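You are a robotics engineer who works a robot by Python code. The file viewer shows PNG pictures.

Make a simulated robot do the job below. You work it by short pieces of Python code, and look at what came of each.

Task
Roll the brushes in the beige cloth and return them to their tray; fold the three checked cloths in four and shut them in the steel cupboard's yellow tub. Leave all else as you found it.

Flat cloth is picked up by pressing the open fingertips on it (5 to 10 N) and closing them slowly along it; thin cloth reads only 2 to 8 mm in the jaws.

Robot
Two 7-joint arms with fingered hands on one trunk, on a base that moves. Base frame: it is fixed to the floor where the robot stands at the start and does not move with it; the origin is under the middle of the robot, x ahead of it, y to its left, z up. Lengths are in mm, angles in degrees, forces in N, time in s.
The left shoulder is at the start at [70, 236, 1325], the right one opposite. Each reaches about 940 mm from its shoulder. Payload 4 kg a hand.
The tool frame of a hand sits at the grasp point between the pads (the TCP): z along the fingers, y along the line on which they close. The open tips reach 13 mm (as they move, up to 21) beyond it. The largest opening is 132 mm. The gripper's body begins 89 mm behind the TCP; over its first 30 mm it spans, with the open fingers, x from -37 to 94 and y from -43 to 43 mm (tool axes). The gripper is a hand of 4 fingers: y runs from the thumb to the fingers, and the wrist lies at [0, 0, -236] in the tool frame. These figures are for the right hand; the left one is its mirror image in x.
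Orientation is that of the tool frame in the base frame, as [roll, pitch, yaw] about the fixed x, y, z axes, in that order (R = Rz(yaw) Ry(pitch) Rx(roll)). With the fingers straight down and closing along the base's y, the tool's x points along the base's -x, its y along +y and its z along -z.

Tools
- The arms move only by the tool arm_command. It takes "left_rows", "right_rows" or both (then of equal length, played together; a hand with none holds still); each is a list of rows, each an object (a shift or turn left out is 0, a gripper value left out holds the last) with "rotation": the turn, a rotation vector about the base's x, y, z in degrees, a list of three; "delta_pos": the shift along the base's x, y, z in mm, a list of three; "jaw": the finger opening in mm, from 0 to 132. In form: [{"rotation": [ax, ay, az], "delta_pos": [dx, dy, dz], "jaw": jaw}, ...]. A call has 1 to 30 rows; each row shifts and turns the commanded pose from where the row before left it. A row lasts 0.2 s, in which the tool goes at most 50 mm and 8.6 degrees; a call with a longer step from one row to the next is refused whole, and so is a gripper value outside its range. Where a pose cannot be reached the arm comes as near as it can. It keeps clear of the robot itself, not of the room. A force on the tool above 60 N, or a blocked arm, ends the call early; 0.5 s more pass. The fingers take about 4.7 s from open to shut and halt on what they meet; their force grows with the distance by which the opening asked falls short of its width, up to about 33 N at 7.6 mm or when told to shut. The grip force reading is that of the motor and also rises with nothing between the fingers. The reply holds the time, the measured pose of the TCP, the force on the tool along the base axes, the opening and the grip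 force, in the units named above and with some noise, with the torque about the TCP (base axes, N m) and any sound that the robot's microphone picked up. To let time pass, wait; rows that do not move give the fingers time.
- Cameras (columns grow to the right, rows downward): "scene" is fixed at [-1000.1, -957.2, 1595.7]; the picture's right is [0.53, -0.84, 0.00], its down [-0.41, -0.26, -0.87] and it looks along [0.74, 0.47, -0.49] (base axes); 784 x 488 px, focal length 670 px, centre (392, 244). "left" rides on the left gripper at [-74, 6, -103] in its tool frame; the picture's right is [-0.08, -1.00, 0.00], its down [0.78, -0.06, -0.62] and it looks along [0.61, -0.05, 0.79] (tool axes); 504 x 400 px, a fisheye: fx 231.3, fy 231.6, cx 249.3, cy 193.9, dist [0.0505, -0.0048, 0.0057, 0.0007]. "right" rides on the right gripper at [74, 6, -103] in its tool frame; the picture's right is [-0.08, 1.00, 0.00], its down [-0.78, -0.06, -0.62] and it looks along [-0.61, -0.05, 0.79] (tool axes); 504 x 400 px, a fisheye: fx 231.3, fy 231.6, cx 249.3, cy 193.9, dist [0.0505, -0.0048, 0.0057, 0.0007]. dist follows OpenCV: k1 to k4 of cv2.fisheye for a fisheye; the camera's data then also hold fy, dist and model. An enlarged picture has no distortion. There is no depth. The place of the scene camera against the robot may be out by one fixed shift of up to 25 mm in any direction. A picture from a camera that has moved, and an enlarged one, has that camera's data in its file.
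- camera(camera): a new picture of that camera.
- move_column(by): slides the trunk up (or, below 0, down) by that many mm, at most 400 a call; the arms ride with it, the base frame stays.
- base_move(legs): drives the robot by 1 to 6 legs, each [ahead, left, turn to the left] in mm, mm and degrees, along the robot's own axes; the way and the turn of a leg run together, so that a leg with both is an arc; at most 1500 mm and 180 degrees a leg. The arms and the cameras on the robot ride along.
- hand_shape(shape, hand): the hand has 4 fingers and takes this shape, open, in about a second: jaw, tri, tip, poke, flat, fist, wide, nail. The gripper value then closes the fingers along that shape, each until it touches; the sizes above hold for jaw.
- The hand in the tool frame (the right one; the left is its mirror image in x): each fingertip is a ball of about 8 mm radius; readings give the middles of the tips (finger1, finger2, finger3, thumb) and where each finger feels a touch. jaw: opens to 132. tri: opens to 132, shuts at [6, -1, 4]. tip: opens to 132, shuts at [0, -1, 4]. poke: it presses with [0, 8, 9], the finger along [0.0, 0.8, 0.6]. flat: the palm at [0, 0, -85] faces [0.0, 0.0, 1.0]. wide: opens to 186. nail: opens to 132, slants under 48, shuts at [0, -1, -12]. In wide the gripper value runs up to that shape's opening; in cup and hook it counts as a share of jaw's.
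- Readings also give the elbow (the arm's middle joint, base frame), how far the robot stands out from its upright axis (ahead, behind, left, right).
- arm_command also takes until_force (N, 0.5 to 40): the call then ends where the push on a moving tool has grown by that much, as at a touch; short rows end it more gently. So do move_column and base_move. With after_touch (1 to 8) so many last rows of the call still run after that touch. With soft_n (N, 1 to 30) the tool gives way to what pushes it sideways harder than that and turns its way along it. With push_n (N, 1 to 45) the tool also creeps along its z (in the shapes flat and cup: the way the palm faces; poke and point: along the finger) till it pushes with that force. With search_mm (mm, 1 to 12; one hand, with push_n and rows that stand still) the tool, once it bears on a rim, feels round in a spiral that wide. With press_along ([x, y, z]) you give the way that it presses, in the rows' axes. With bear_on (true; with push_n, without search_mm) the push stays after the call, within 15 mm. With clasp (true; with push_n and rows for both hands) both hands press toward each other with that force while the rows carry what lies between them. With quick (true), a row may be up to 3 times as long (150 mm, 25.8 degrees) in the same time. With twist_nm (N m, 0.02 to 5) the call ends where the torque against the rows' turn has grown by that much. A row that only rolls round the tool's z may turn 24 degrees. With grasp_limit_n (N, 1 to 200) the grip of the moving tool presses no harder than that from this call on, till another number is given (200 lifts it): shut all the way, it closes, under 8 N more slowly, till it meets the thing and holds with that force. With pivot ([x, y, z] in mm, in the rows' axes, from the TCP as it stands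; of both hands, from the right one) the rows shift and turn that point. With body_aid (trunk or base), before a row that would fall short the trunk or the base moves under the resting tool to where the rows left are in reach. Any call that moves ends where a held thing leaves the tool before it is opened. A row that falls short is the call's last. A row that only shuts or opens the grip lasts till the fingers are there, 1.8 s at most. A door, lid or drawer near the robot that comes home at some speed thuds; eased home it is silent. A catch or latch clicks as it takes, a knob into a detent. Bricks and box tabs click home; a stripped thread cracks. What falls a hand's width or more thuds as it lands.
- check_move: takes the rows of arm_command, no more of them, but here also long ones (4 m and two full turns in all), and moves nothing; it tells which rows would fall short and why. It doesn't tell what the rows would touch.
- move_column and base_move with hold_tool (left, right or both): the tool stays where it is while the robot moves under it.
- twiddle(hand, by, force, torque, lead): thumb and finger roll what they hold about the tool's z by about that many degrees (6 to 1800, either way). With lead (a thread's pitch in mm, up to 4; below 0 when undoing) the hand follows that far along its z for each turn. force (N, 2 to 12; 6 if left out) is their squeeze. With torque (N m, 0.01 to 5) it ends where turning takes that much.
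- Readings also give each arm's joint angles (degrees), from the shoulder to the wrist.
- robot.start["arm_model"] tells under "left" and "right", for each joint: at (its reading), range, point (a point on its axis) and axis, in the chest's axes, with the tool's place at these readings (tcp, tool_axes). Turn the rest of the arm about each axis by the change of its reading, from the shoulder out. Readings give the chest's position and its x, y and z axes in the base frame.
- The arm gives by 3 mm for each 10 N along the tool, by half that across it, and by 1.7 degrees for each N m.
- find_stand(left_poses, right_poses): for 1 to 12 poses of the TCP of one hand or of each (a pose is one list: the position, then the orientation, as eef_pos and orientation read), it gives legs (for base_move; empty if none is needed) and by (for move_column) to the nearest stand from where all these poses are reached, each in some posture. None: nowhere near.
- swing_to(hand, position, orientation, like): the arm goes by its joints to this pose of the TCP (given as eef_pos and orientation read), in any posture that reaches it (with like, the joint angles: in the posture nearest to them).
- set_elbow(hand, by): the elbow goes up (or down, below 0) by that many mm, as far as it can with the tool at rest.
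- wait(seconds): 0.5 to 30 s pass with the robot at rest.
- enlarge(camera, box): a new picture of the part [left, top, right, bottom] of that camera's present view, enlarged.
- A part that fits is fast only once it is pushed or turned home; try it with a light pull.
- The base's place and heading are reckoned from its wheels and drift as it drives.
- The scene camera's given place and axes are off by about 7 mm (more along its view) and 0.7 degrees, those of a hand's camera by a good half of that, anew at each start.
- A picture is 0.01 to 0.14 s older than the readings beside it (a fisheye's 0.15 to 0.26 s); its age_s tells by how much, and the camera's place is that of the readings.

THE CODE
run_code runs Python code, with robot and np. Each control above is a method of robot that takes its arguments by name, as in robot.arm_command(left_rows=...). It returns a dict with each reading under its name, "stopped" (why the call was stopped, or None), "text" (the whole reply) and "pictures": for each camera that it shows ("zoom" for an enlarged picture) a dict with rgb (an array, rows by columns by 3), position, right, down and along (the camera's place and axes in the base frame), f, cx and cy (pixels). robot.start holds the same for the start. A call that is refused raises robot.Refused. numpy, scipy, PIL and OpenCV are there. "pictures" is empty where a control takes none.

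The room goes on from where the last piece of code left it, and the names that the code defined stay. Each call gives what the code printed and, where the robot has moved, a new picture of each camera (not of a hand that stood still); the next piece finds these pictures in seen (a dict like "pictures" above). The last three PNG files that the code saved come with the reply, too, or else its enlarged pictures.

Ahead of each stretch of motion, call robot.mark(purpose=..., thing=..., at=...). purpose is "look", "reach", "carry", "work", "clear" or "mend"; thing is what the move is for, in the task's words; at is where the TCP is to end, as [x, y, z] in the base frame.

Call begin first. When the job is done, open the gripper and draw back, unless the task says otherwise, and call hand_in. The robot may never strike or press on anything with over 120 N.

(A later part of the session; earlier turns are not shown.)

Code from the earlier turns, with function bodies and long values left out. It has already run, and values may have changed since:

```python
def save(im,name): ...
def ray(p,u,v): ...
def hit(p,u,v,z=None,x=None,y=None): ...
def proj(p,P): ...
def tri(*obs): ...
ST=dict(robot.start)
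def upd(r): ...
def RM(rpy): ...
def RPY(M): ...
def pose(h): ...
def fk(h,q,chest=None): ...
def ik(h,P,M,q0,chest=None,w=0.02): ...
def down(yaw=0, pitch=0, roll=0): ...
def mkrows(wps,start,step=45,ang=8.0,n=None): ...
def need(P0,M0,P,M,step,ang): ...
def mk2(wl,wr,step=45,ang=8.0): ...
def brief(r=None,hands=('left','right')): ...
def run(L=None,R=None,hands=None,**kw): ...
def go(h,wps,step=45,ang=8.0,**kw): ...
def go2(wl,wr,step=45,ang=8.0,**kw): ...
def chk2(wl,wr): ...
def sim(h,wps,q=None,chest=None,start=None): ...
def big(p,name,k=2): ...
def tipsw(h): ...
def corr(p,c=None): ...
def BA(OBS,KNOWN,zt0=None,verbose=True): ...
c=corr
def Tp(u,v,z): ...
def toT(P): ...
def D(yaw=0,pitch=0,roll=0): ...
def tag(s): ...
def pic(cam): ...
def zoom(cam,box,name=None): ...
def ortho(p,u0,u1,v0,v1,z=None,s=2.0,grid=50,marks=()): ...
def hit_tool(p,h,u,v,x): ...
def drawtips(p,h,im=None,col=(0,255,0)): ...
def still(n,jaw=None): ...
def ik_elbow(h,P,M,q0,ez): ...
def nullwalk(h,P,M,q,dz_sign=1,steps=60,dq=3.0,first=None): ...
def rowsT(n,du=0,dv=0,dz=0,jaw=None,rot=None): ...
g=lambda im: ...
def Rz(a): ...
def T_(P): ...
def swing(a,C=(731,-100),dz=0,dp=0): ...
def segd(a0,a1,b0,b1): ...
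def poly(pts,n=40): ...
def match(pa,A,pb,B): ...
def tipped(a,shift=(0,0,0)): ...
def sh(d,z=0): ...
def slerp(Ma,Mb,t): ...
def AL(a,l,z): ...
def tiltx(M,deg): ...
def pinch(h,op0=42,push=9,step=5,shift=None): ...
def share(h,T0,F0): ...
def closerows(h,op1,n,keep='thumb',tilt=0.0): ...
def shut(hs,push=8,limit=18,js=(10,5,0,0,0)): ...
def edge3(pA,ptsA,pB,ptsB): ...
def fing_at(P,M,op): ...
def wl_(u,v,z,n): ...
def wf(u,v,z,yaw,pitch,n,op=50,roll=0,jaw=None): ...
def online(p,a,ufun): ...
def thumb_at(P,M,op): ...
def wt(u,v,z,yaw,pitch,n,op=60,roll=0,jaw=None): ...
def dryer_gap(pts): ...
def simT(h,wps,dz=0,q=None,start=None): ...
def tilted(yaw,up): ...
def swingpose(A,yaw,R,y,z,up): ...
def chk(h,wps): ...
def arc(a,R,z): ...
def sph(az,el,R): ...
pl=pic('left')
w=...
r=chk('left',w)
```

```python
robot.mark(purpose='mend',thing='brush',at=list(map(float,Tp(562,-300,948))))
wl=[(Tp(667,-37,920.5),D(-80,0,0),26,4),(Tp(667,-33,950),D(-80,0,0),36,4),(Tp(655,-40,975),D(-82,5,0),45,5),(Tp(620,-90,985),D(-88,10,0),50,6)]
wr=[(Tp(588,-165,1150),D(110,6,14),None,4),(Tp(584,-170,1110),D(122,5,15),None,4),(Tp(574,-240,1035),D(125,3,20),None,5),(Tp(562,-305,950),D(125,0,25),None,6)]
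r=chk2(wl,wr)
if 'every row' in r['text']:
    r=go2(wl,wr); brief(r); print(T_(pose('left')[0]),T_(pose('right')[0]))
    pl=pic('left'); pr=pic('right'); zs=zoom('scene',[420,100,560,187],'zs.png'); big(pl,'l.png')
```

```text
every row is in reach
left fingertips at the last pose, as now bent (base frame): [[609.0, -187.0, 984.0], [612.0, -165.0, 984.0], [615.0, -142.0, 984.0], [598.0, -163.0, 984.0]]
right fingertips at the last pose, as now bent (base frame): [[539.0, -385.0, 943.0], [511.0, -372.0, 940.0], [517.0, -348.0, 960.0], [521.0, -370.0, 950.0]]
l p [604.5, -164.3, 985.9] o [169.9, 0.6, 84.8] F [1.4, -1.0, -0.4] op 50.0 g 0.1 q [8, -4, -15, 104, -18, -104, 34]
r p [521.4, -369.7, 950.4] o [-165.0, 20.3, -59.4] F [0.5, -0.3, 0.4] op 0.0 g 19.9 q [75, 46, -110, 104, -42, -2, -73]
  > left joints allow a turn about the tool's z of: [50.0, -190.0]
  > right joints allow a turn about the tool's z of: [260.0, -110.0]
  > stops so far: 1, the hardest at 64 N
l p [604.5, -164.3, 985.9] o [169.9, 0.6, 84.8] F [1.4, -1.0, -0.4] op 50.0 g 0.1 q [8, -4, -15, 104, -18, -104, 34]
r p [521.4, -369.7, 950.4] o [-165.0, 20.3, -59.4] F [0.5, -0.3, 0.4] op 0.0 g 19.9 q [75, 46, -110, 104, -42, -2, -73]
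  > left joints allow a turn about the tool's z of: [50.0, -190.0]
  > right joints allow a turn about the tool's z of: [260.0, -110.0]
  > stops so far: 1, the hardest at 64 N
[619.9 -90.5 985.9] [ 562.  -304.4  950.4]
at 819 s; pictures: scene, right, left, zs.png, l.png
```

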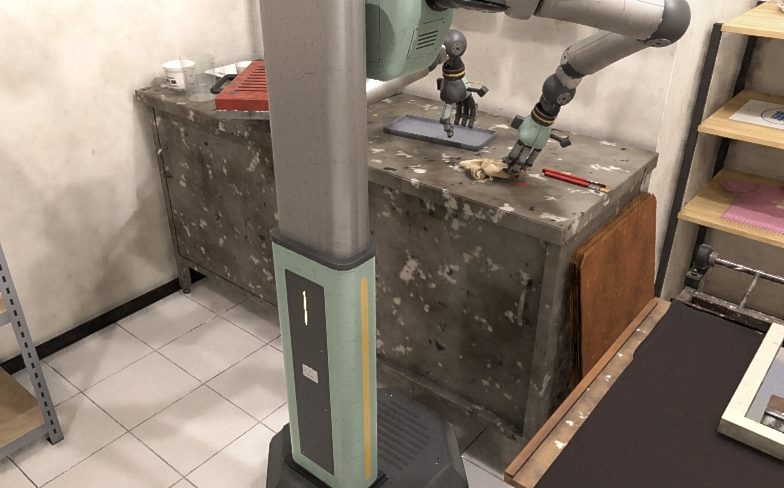

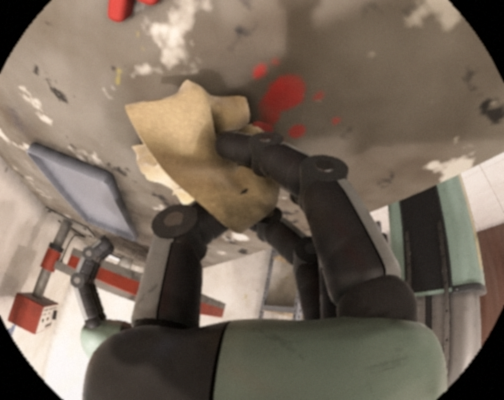

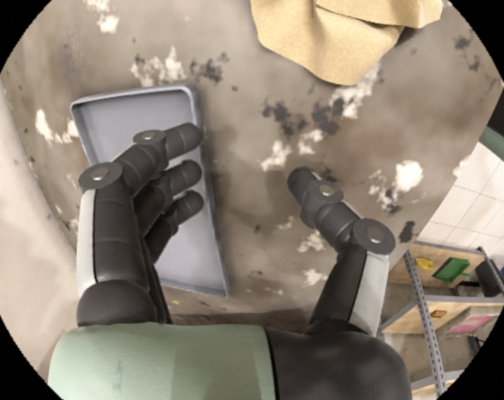

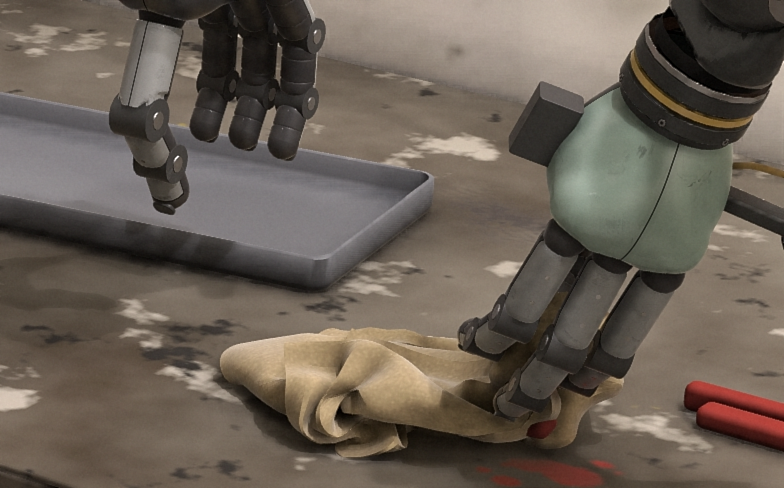

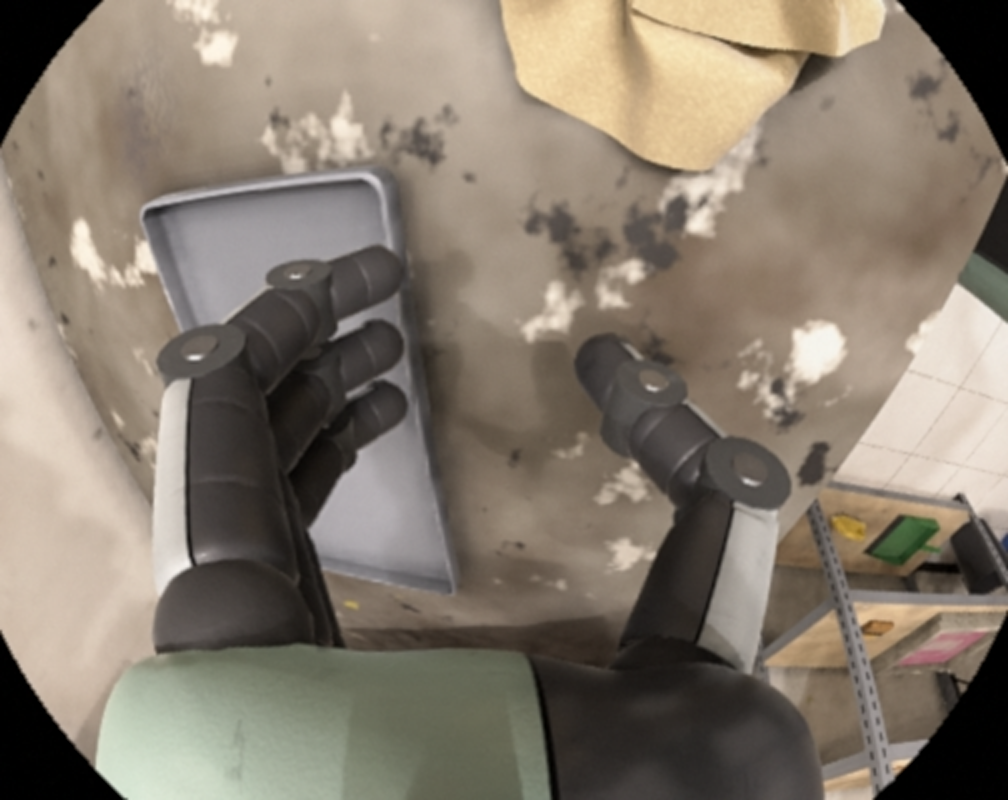

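```python
w=[(Tp(600,-165,990),D(-90,14,0),50,4)]
r=chk('left',w)
if 'every row' in r['text']:
    r=go('left',w); brief(r,('left',)); pl=pic('left'); big(pl,'l.png'); save(ortho(pl,500,680,-340,-120,z=920,s=3.5),'o.png'); zs=zoom('scene',[455,140,545,196],'zs.png')
```

```text
every row is in reach
left fingertips at the last pose, as now bent (base frame): [[606.0, -262.0, 993.0], [609.0, -239.0, 993.0], [612.0, -217.0, 993.0], [544.0, -232.0, 979.0]]
l p [575.9, -235.3, 990.0] o [166.0, -0.1, 83.1] F [1.3, -0.7, -0.8] op 50.0 g 0.1 q [10, -1, -30, 105, -16, -102, 46]
  > left joints allow a turn about the tool's z of: [70.0, -180.0]
  > stops so far: 1, the hardest at 64 N
l p [575.9, -235.3, 990.0] o [166.0, -0.1, 83.1] F [1.3, -0.7, -0.8] op 50.0 g 0.1 q [10, -1, -30, 105, -16, -102, 46]
  > left joints allow a turn about the tool's z of: [70.0, -180.0]
  > stops so far: 1, the hardest at 64 N
at 820 s; pictures: scene, left, l.png, o.png, zs.png
```

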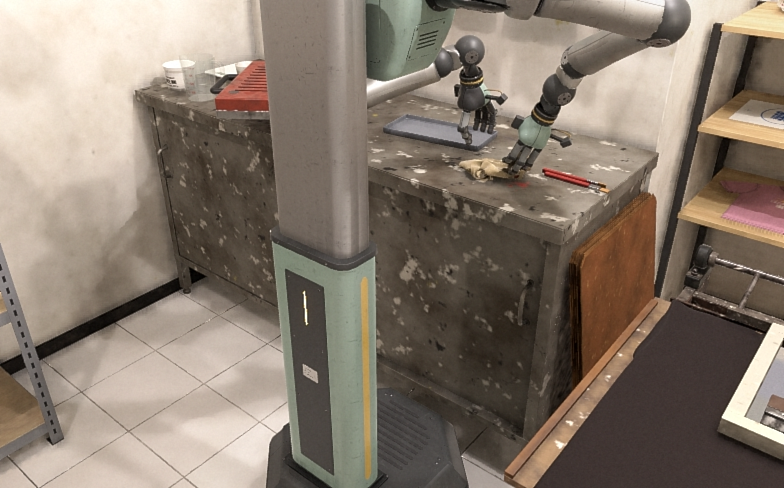

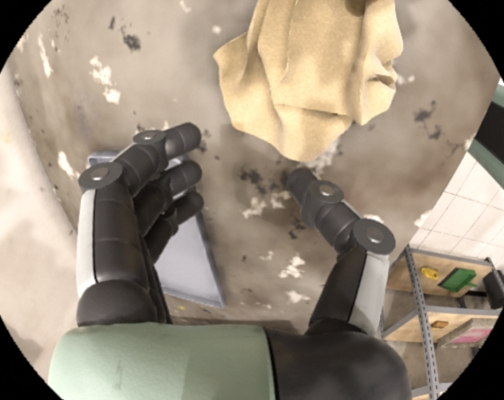

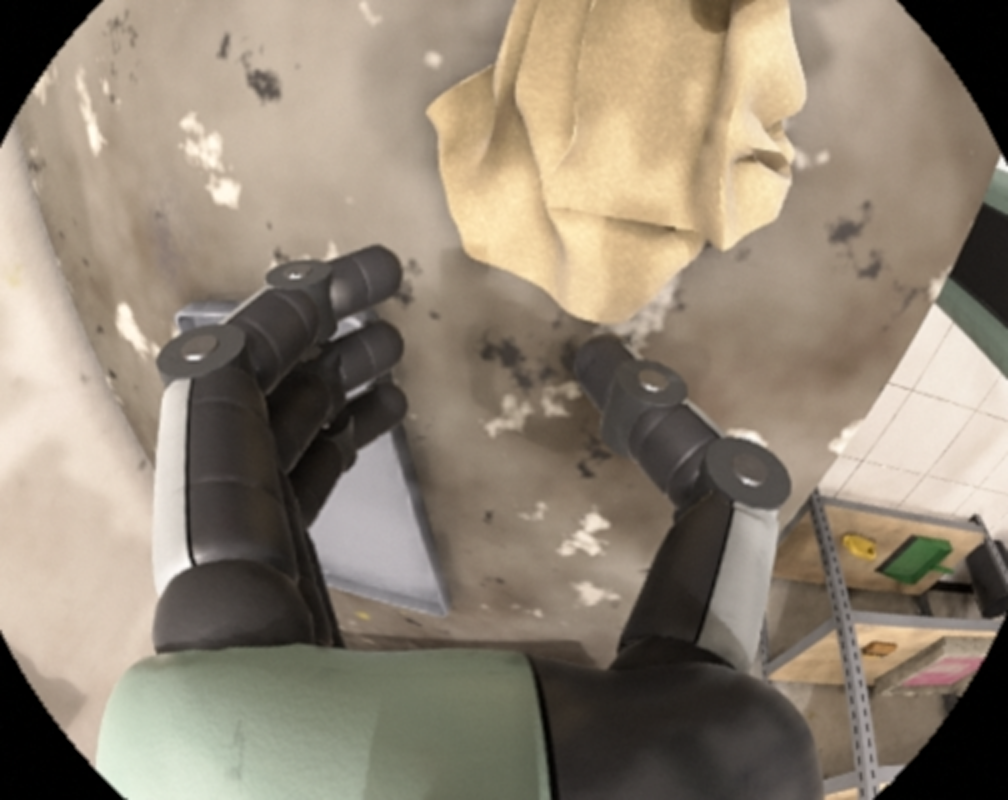

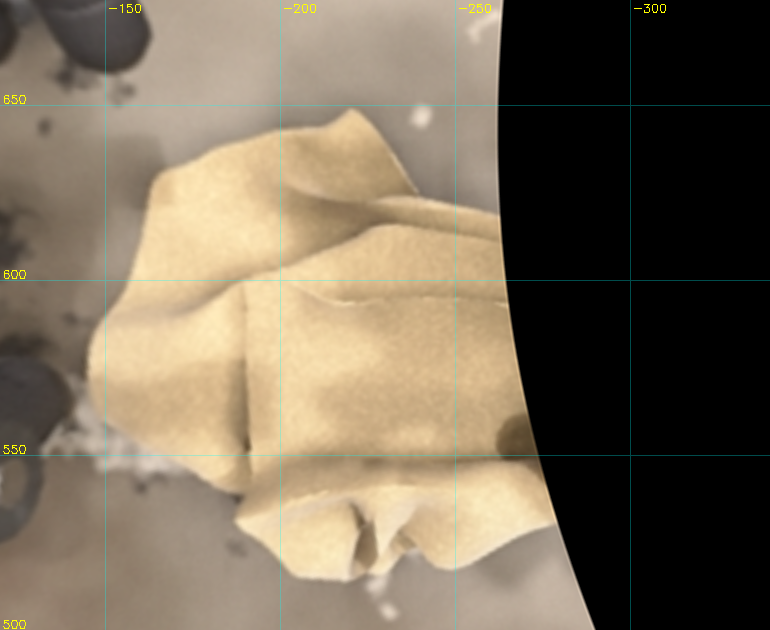

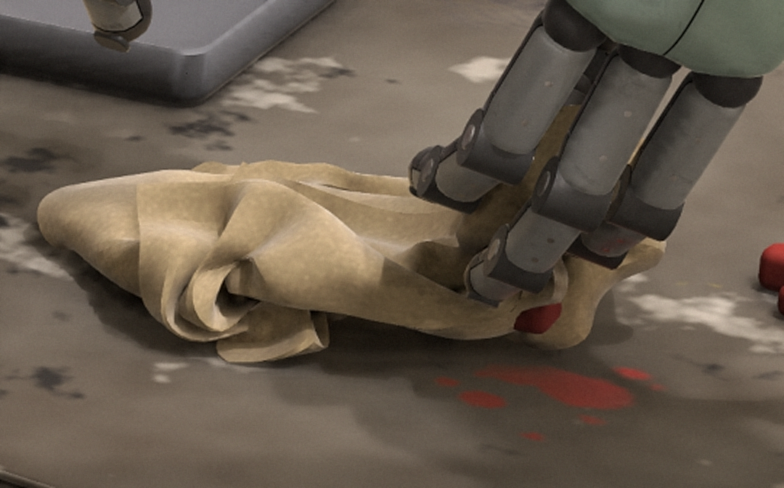

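```python
zl=zoom('left',[200,0,410,180],'zl.png'); zr=zoom('right',[110,60,310,240],'zr.png')
for z in (910,916,922): print(z,T_(hit(c(zs),540,320,z=z)),T_(hit(c(zs),42,215,z=z)))
print(T_(tri((c(zs),42,210),(c(pl),300,160))[0]))
```

```text
910 [ 588.8 -304.6  910. ] [ 561.6 -144.2  910. ]
916 [ 576.4 -311.1  916. ] [ 549.4 -152.1  916. ]
922 [ 563.8 -317.7  922. ] [ 537.1 -160.   922. ]
[ 570.  -139.   907.3]
at 820 s; pictures: zl.png, zr.png
```

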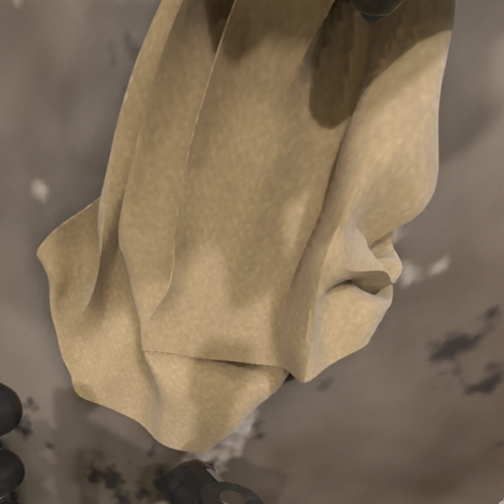

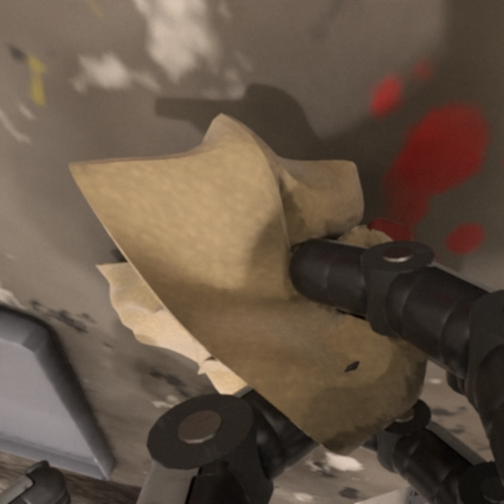

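```python
robot.mark(purpose='mend',thing='beige cloth',at=list(map(float,Tp(605,-208,917))))
w=[wt(596,-203,950,-90,6,3,op=58,roll=-6,jaw=58),wt(595,-208,914,-90,0,4,op=58,roll=-3,jaw=58)]
r=chk('left',w)
if 'every row' in r['text']:
    r=go('left',w,grasp_limit_n=20); brief(None,('left',)); print(T_(tipsw('left')[3]),T_(tipsw('left')[1]))
    pl=pic('left'); big(pl,'l.png')
```

```text
left hand would fall short: row 2 (row 2: the arm would meet the robot's body; short by 40.0 mm and 7.0 degrees; another posture of the arm reaches the last pose; with body_aid the robot looks for a place from which the rows are in reach)
left fingertips at the last pose, as now bent (base frame): [[634.0, -309.0, 914.0], [637.0, -287.0, 913.0], [639.0, -264.0, 912.0], [570.0, -279.0, 915.0]]
at 820 s; pictures: scene
```

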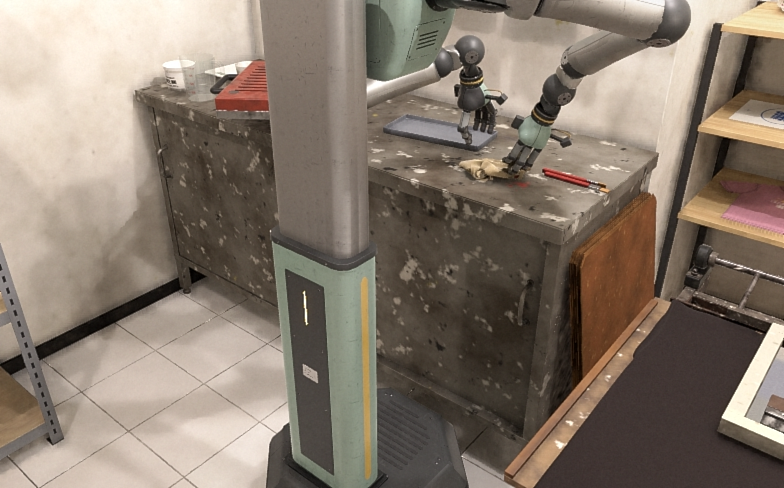

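```python
print(T_(np.array(ST['left_elbow'])),ST['left_joint angles'])
def ck(h,w):
    rows=mkrows(w,pose(h),45,8); r=robot.check_move(**{h+'_rows':rows}); t=r['text'].split('\n')[0]; return t[:260]
for pitch,roll,v in [(0,0,-208),(3,0,-208),(6,0,-208),(0,5,-208),(4,-8,-208),(0,0,-195),(8,-3,-208)]:
    w=[wt(596,v+5,950,-90,8,3,op=58,roll=roll,jaw=58),wt(595,v,914,-90,pitch,4,op=58,roll=roll,jaw=58)]
    w+=[(w[-1][0]+Tp(-28,0,0),w[-1][1],None,3)]
    print(pitch,roll,v,ck('left',w))
```

```text
[ 260.    31.7 1110.9] [9.5, -1.0, -30.1, 104.6, -16.2, -101.6, 45.9]
0 0 -208 left hand would fall short: row 6, 7 (row 6: the arm would meet the robot's body; short by 10.0 mm and 2.0 degrees; another posture of the arm reaches the last pose; with body_aid the robot looks for a place from which the rows are in reach)
3 0 -208 left hand would fall short: row 6, 7 (row 6: the arm would meet the robot's body; short by 10.0 mm and 1.0 degrees; another posture of the arm reaches the last pose; with body_aid the robot looks for a place from which the rows are in reach)
6 0 -208 every row is in reach
0 5 -208 left hand would fall short: row 7 (row 7: the arm would meet the robot's body; short by 10.0 mm and 2.0 degrees; another posture of the arm reaches the last pose; with body_aid the robot looks for a place from which the rows are in reach)
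4 -8 -208 left hand would fall short: row 3, 7 (row 3: the arm would meet the robot's body; short by 19.0 mm and 3.0 degrees; another posture of the arm reaches the last pose; with body_aid the robot looks for a place from which the rows are in reach)
0 0 -195 left hand would fall short: row 6, 7 (row 6: the arm would meet the robot's body; short by 9.0 mm and 2.0 degrees; another posture of the arm reaches the last pose; with body_aid the robot looks for a place from which the rows are in reach)
8 -3 -208 every row is in reach
at 820 s; pictures: scene
```

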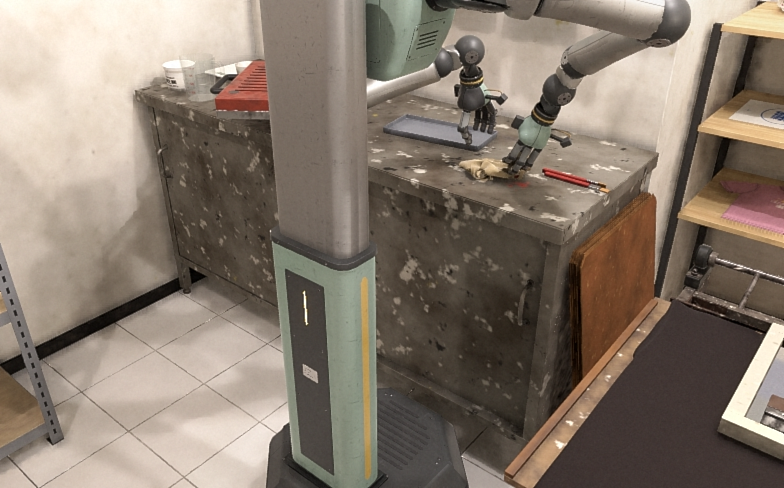

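```python
for op,pitch,roll,v in [(44,0,0,-208),(44,2,0,-208),(44,4,0,-208),(44,0,3,-208),(44,-2,0,-208),(44,-3,3,-208),(56,-3,3,-208),(56,-3,0,-208),(56,4.5,0,-208),(56,4,2,-208)]:
    w=[wt(596,v+5,950,-90,5,3,op=op,roll=roll,jaw=op),wt(595,v,914,-90,pitch,4,op=op,roll=roll,jaw=op)]
    w+=[(w[-1][0]+Tp(-op/2,0,-2),w[-1][1],None,3)]
    print(op,pitch,roll,v,ck('left',w)[:130])
```

```text
44 0 0 -208 left hand would fall short: row 6, 7 (row 6: the arm would meet the robot's body; short by 10.0 mm and 1.0 degrees; another postur
44 2 0 -208 left hand would fall short: row 6, 7 (row 6: the arm would meet the robot's body; short by 8.0 mm and 1.0 degrees; another posture
44 4 0 -208 left hand would fall short: row 6, 7 (row 6: the arm would meet the robot's body; short by 7.0 mm and 0.0 degrees; another posture
44 0 3 -208 left hand would fall short: row 6, 7 (row 6: the arm would meet the robot's body; short by 7.0 mm and 1.0 degrees; another posture
44 -2 0 -208 left hand would fall short: row 6, 7 (row 6: the arm would meet the robot's body; short by 10.0 mm and 2.0 degrees; another postur
44 -3 3 -208 left hand would fall short: row 6, 7 (row 6: the arm would meet the robot's body; short by 10.0 mm and 2.0 degrees; another postur
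56 -3 3 -208 left hand would fall short: row 6, 7 (row 6: the arm would meet the robot's body; short by 10.0 mm and 2.0 degrees; another postur
56 -3 0 -208 left hand would fall short: row 5, 6, 7 (row 5: the arm would meet the robot's body; short by 9.0 mm and 2.0 degrees; another post
56 4.5 0 -208 left hand would fall short: row 6, 7 (row 6: the arm would meet the robot's body; short by 9.0 mm and 0.0 degrees; another posture
56 4 2 -208 left hand would fall short: row 7 (row 7: the arm would meet the robot's body; short by 9.0 mm and 0.0 degrees; another posture of
at 820 s; pictures: scene
```

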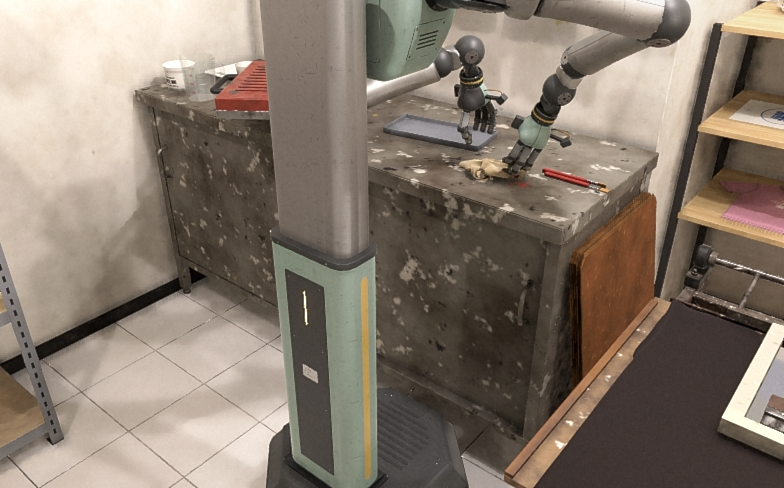

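```python
for op,pitch,roll,n1,n2 in [(56,0,2,5,8),(56,2,3,5,8),(56,2,6,5,6),(56,0,0,8,10),(56,3,0,8,10)]:
    w=[wt(596,-203,950,-90,pitch+2,n1,op=op,roll=roll,jaw=op),wt(595,-208,914,-90,pitch,n2,op=op,roll=roll,jaw=op)]
    w+=[(w[-1][0]+Tp(-op/2,0,-2),w[-1][1],None,6)]
    print(op,pitch,roll,n1,n2,ck('left',w)[:130])
```

```text
56 0 2 5 8 left hand would fall short: row 10, 11, 12, 13 (row 10: the arm would meet the robot's body; short by 5.0 mm and 0.0 degrees; anot
56 2 3 5 8 left hand would fall short: row 12, 13 (row 12: the arm would meet the robot's body; short by 5.0 mm and 0.0 degrees; another post
56 2 6 5 6 every row is in reach
56 0 0 8 10 left hand would fall short: row 12, 13, 14, 15, 16, 17, 18 (row 12: the arm would meet the robot's body; short by 3.0 mm and 0.0 d
56 3 0 8 10 left hand would fall short: row 14, 15, 16, 17, 18 (row 14: the arm would meet the robot's body; short by 4.0 mm and 0.0 degrees;
at 820 s; pictures: scene
```

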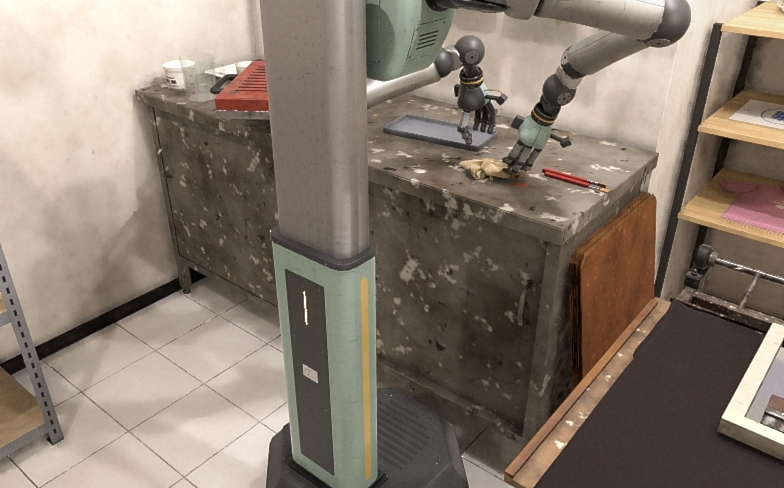

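```python
PR,MR=pose('right'); PL,ML=pose('left')
wl=[(PL,ML,56,4),wt(596,-203,950,-90,4,6,op=56,roll=6,jaw=56),wt(595,-208,915,-90,2,6,op=56,roll=6,jaw=56)]
wr=[(PR,MR,24,4),(Tp(556,-335,990),D(112,0,25),45,6),(Tp(562,-368,990),D(90,0,20),50,6)]
r=chk2(wl,wr)
if 'every row' in r['text']:
    r=go2(wl,wr); brief(r); print(T_(tipsw('left')[3]),T_(tipsw('left')[1]))
    pl=pic('left'); pr=pic('right'); big(pl,'l.png'); big(pr,'r.png'); zs=zoom('scene',[455,135,555,197],'zs.png')
```

```text
every row is in reach
left fingertips at the last pose, as now bent (base frame): [[633.0, -309.0, 915.0], [636.0, -286.0, 917.0], [639.0, -264.0, 919.0], [569.0, -279.0, 917.0]]
right fingertips at the last pose, as now bent (base frame): [[521.0, -455.0, 981.0], [499.0, -428.0, 981.0], [527.0, -413.0, 998.0], [510.0, -432.0, 989.0]]
l p [602.9, -283.0, 920.9] o [178.4, -6.1, 83.3] F [1.2, -0.6, -0.4] op 55.2 g 0.0 q [23, -9, -37, 73, 7, -99, 31]
r p [514.6, -433.3, 990.4] o [-179.7, 20.2, -96.8] F [0.2, 0.1, 0.2] op 48.0 g 0.1 q [79, 54, -106, 109, -52, -2, -39]
  > left joints allow a turn about the tool's z of: [0.0, -70.0]
  > right joints allow a turn about the tool's z of: [220.0, -140.0]
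  > stops so far: 1, the hardest at 64 N
l p [602.9, -283.0, 920.9] o [178.4, -6.1, 83.3] F [1.2, -0.6, -0.4] op 55.2 g 0.0 q [23, -9, -37, 73, 7, -99, 31]
r p [514.6, -433.3, 990.4] o [-179.7, 20.2, -96.8] F [0.2, 0.1, 0.2] op 48.0 g 0.1 q [79, 54, -106, 109, -52, -2, -39]
  > left joints allow a turn about the tool's z of: [0.0, -70.0]
  > right joints allow a turn about the tool's z of: [220.0, -140.0]
  > stops so far: 1, the hardest at 64 N
[ 595.5 -207.8  916.6] [ 668.2 -207.6  916.8]
at 825 s; pictures: scene, right, left, l.png, r.png, zs.png
```

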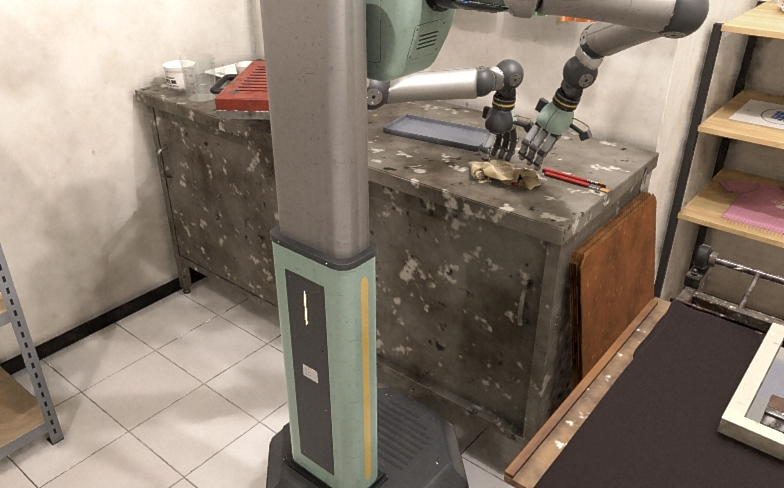

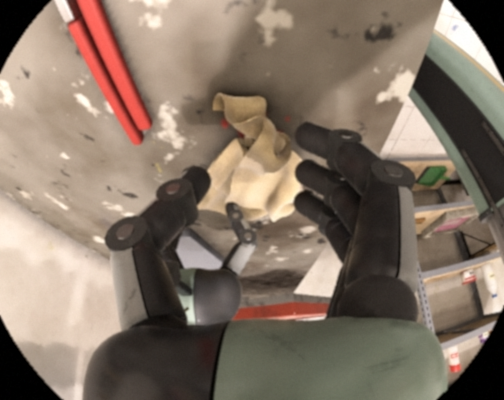

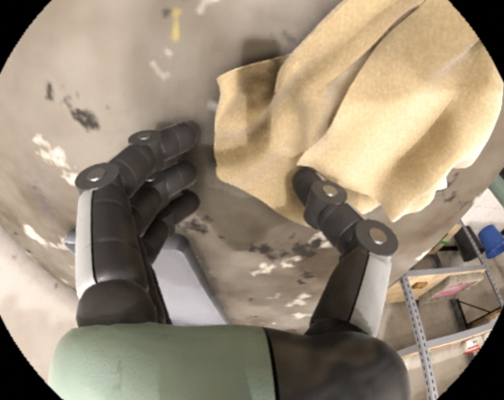

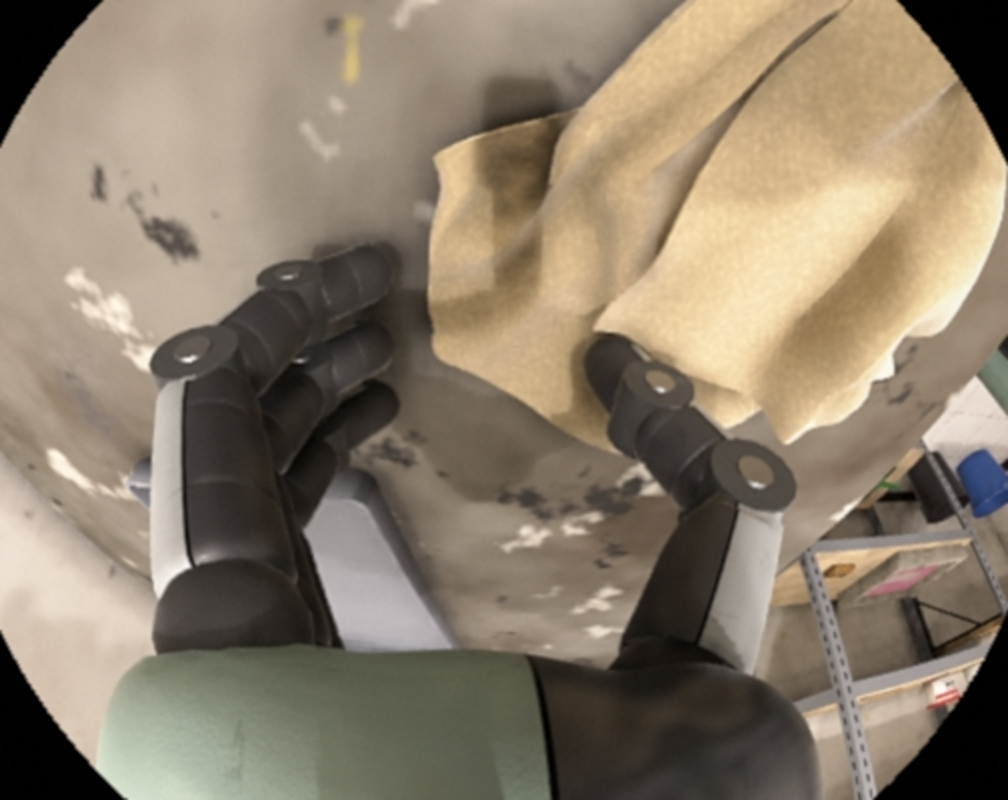

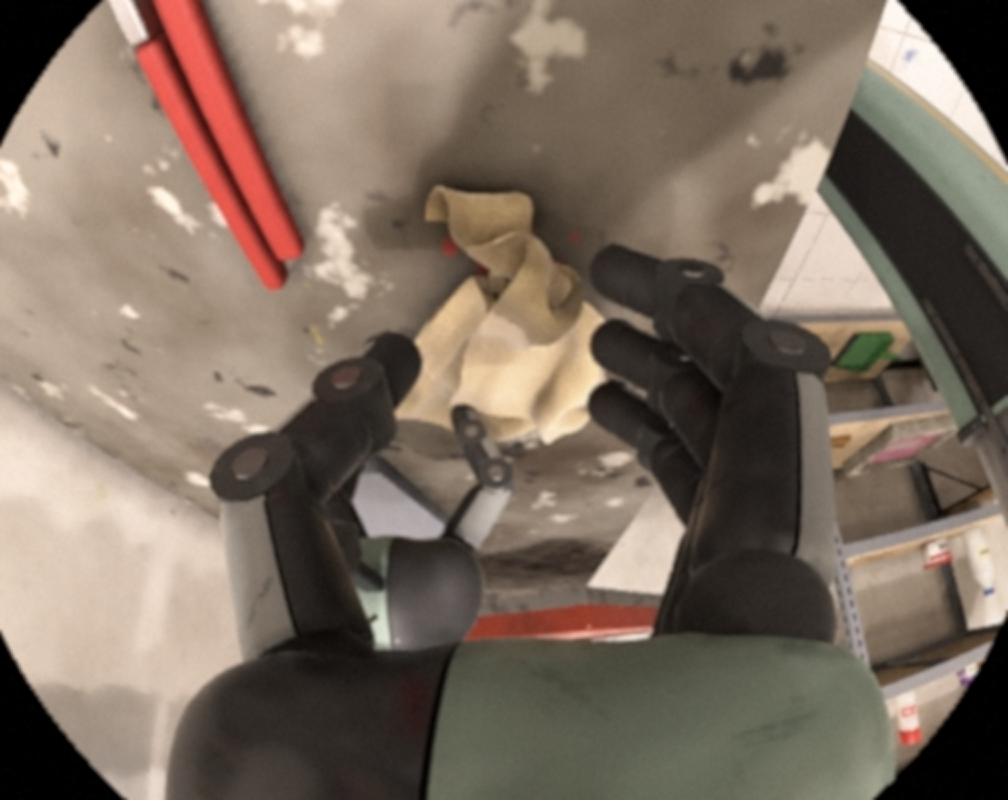

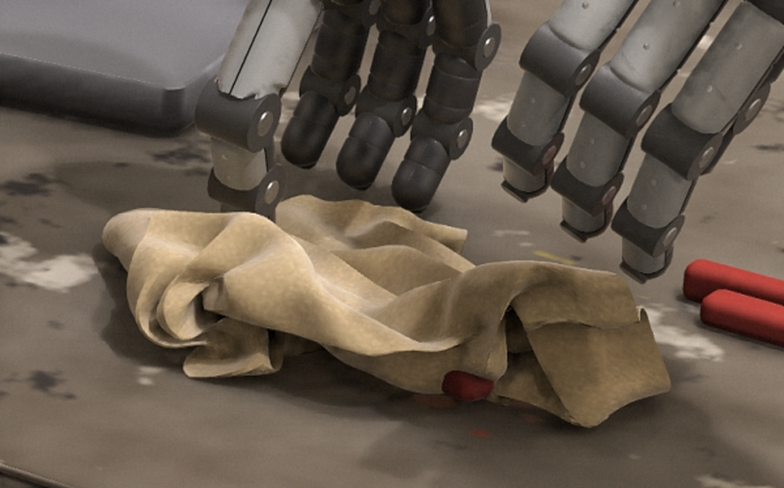

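```python
rows=closerows('left',16,9,keep='thumb',tilt=0)
r=robot.check_move(left_rows=rows); print(r['text'][:200])
r=run(L=rows,push_n=5,grasp_limit_n=20); brief(None,('left',))
r=shut(['left'],push=5,limit=20); brief(r,('left',)); print(T_(pose('left')[0]))
pl=pic('left'); pr=pic('right'); big(pl,'l.png'); zr=zoom('right',[190,70,330,220],'zr.png'); zs=zoom('scene',[455,135,555,197],'zs.png')
```

```text
every row is in reach
left fingertips at the last pose, as now bent (base frame): [[615.0, -306.0, 915.0], [619.0, -284.0, 917.0], [621.0, -261.0, 919.0], [547.0, -276.0, 917.0]]
l p [584.0, -280.5, 917.5] o [177.7, -5.8, 83.6] F [2.8, -0.5, 5.7] op 17.8 g 0.0 q [20, -7, -39, 78, 8, -100, 32]
  > left joints allow a turn about the tool's z of: [20.0, -110.0]
  > stops so far: 1, the hardest at 64 N
l p [584.0, -280.5, 917.5] o [177.7, -5.8, 83.6] F [2.8, -0.5, 5.7] op 17.8 g 0.0 q [20, -7, -39, 78, 8, -100, 32]
l p [582.6, -279.6, 915.4] o [178.0, -6.1, 83.4] F [0.2, -0.9, 4.8] op 5.5 g 20.0 q [20, -7, -39, 77, 8, -100, 32]
  > left joints allow a turn about the tool's z of: [20.0, -100.0]
  > stops so far: 1, the hardest at 64 N
l p [582.6, -279.6, 915.4] o [178.0, -6.1, 83.4] F [0.2, -0.9, 4.8] op 5.5 g 20.0 q [20, -7, -39, 77, 8, -100, 32]
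  > left joints allow a turn about the tool's z of: [20.0, -100.0]
  > stops so far: 1, the hardest at 64 N
[ 612.  -207.6  915.4]
at 829 s; pictures: scene, left, l.png, zr.png, zs.png
```

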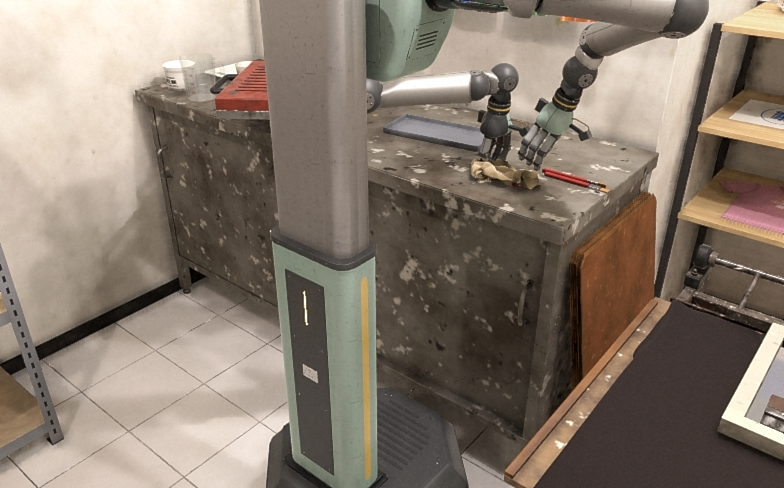

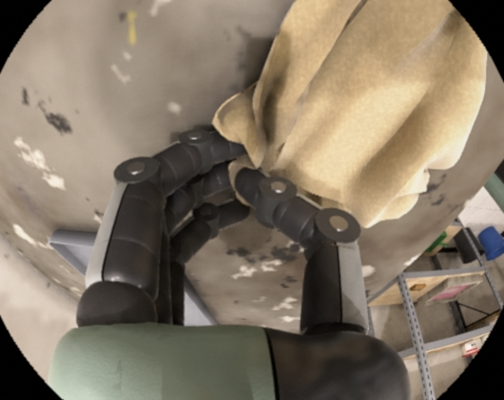

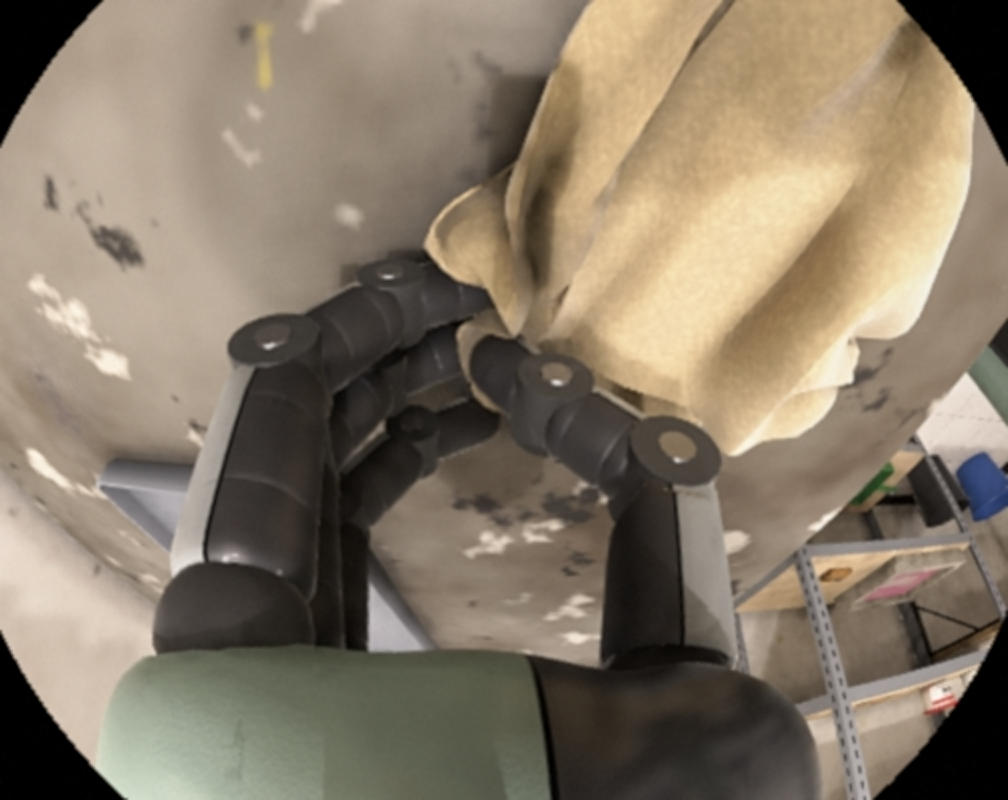

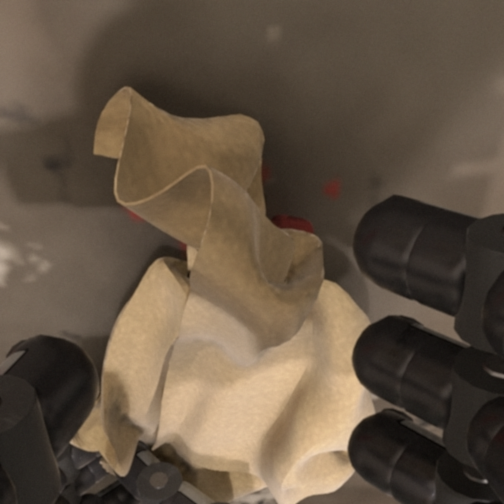

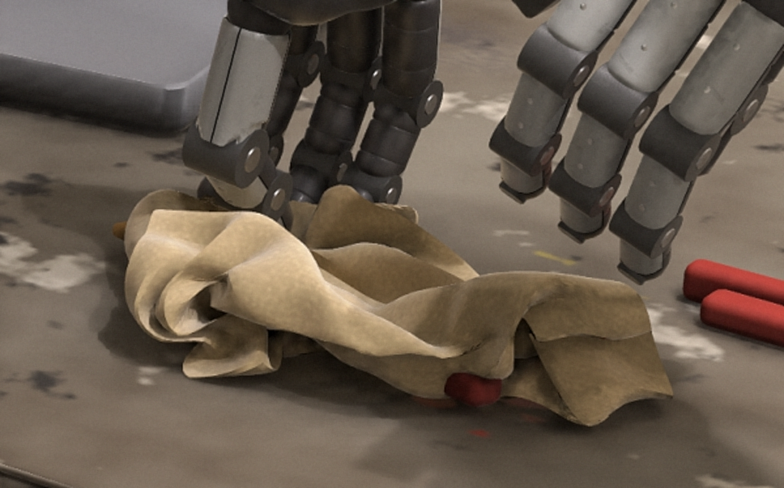

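```python
P,e=tri((c(zs),482,390),(c(zr),292,220)); print('tip',T_(P),e)
for z in (905,910,915,920): print(z,T_(hit(c(zs),116,230,z=z)))
zs2=zoom('scene',[495,168,535,193],'zs2.png'); zr2=zoom('right',[240,110,300,160],'zr2.png'); zs3=zoom('scene',[462,152,502,177],'zs3.png')
```

```text
tip [ 538.1 -332.4  912.6] [0.6, 0.6]
905 [ 591.8 -156.7  905. ]
910 [ 581.4 -163.2  910. ]
915 [ 571.1 -169.6  915. ]
920 [ 560.8 -176.1  920. ]
at 829 s; pictures: zs2.png, zr2.png, zs3.png
```

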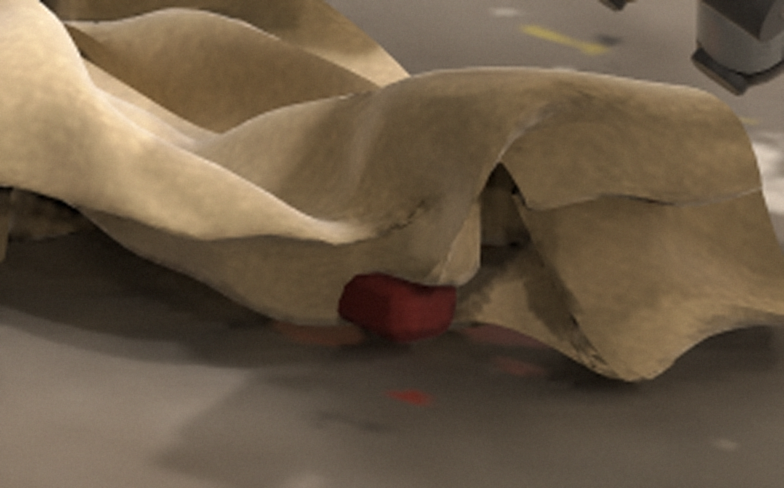

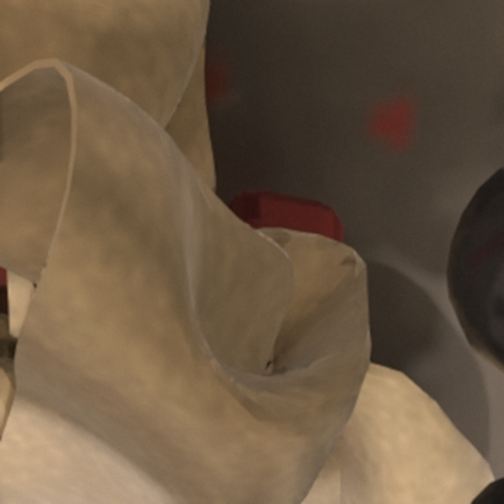

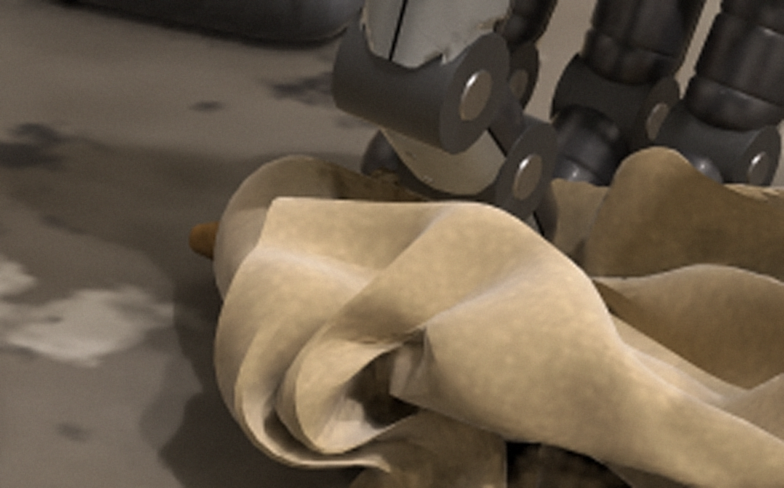

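```python
robot.mark(purpose='mend',thing='beige cloth',at=list(map(float,Tp(640,-150,1010))))
w=[(Tp(618,-200,945),D(-90,5,4),None,3),(Tp(640,-155,1010),D(-90,12,0),None,6)]
t=ck('left',w); print(t)
if 'every row' in t:
    r=go('left',w); brief(r,('left',))
    pl=pic('left'); pr=pic('right'); big(pr,'r.png'); zs=zoom('scene',[440,110,570,191],'zs.png')
```

```text
every row is in reach
l p [617.4, -230.5, 1007.4] o [168.3, 0.0, 83.1] F [1.1, -1.1, -0.7] op 1.0 g 8.9 q [17, -1, -32, 99, 6, -104, 26]
  > left joints allow a turn about the tool's z of: [80.0, -190.0]
  > stops so far: 1, the hardest at 64 N
l p [617.4, -230.5, 1007.4] o [168.3, 0.0, 83.1] F [1.1, -1.1, -0.7] op 1.0 g 8.9 q [17, -1, -32, 99, 6, -104, 26]
  > left joints allow a turn about the tool's z of: [80.0, -190.0]
  > stops so far: 1, the hardest at 64 N
at 832 s; pictures: scene, left, r.png, zs.png
```

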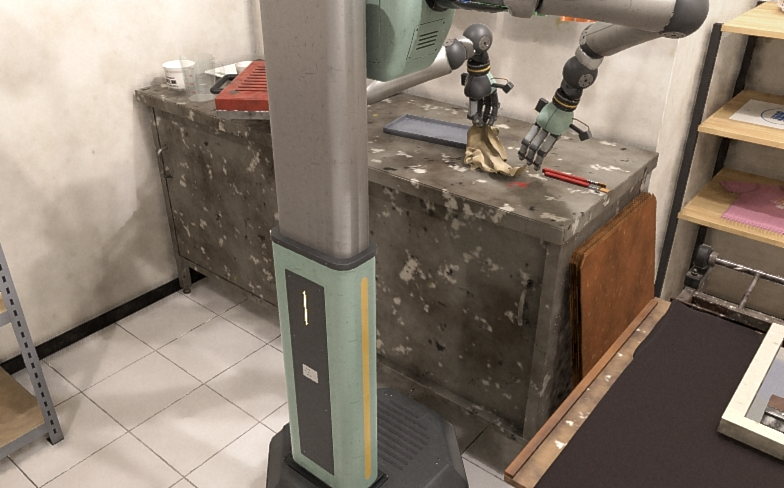

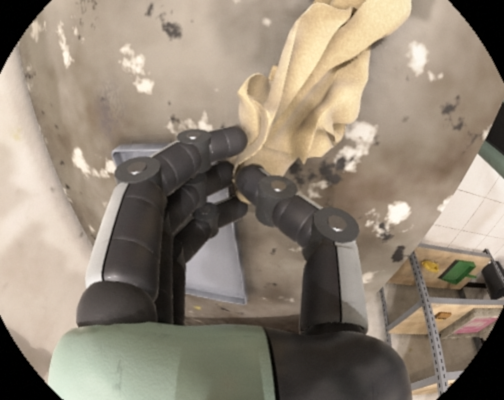

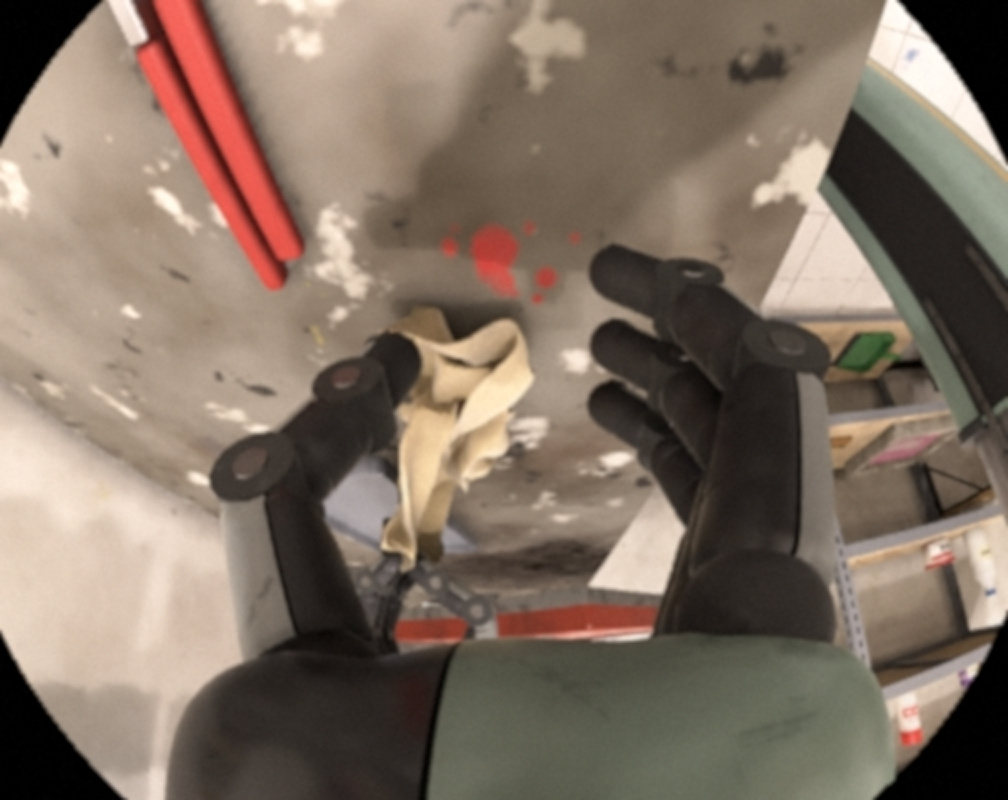

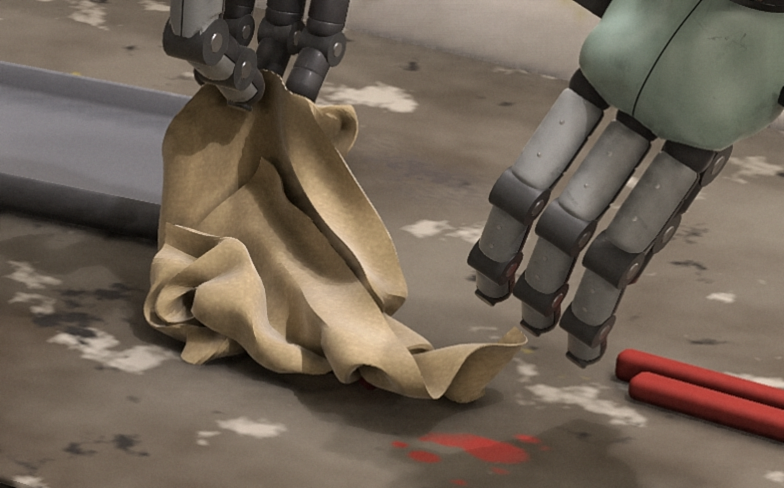

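```python
zs=zoom('scene',[490,150,540,181],'zs.png'); zr=zoom('right',[180,135,280,235],'zr.png'); zl=zoom('left',[230,0,430,160],'zl.png')
```

```text
at 832 s; pictures: zs.png, zr.png, zl.png
```

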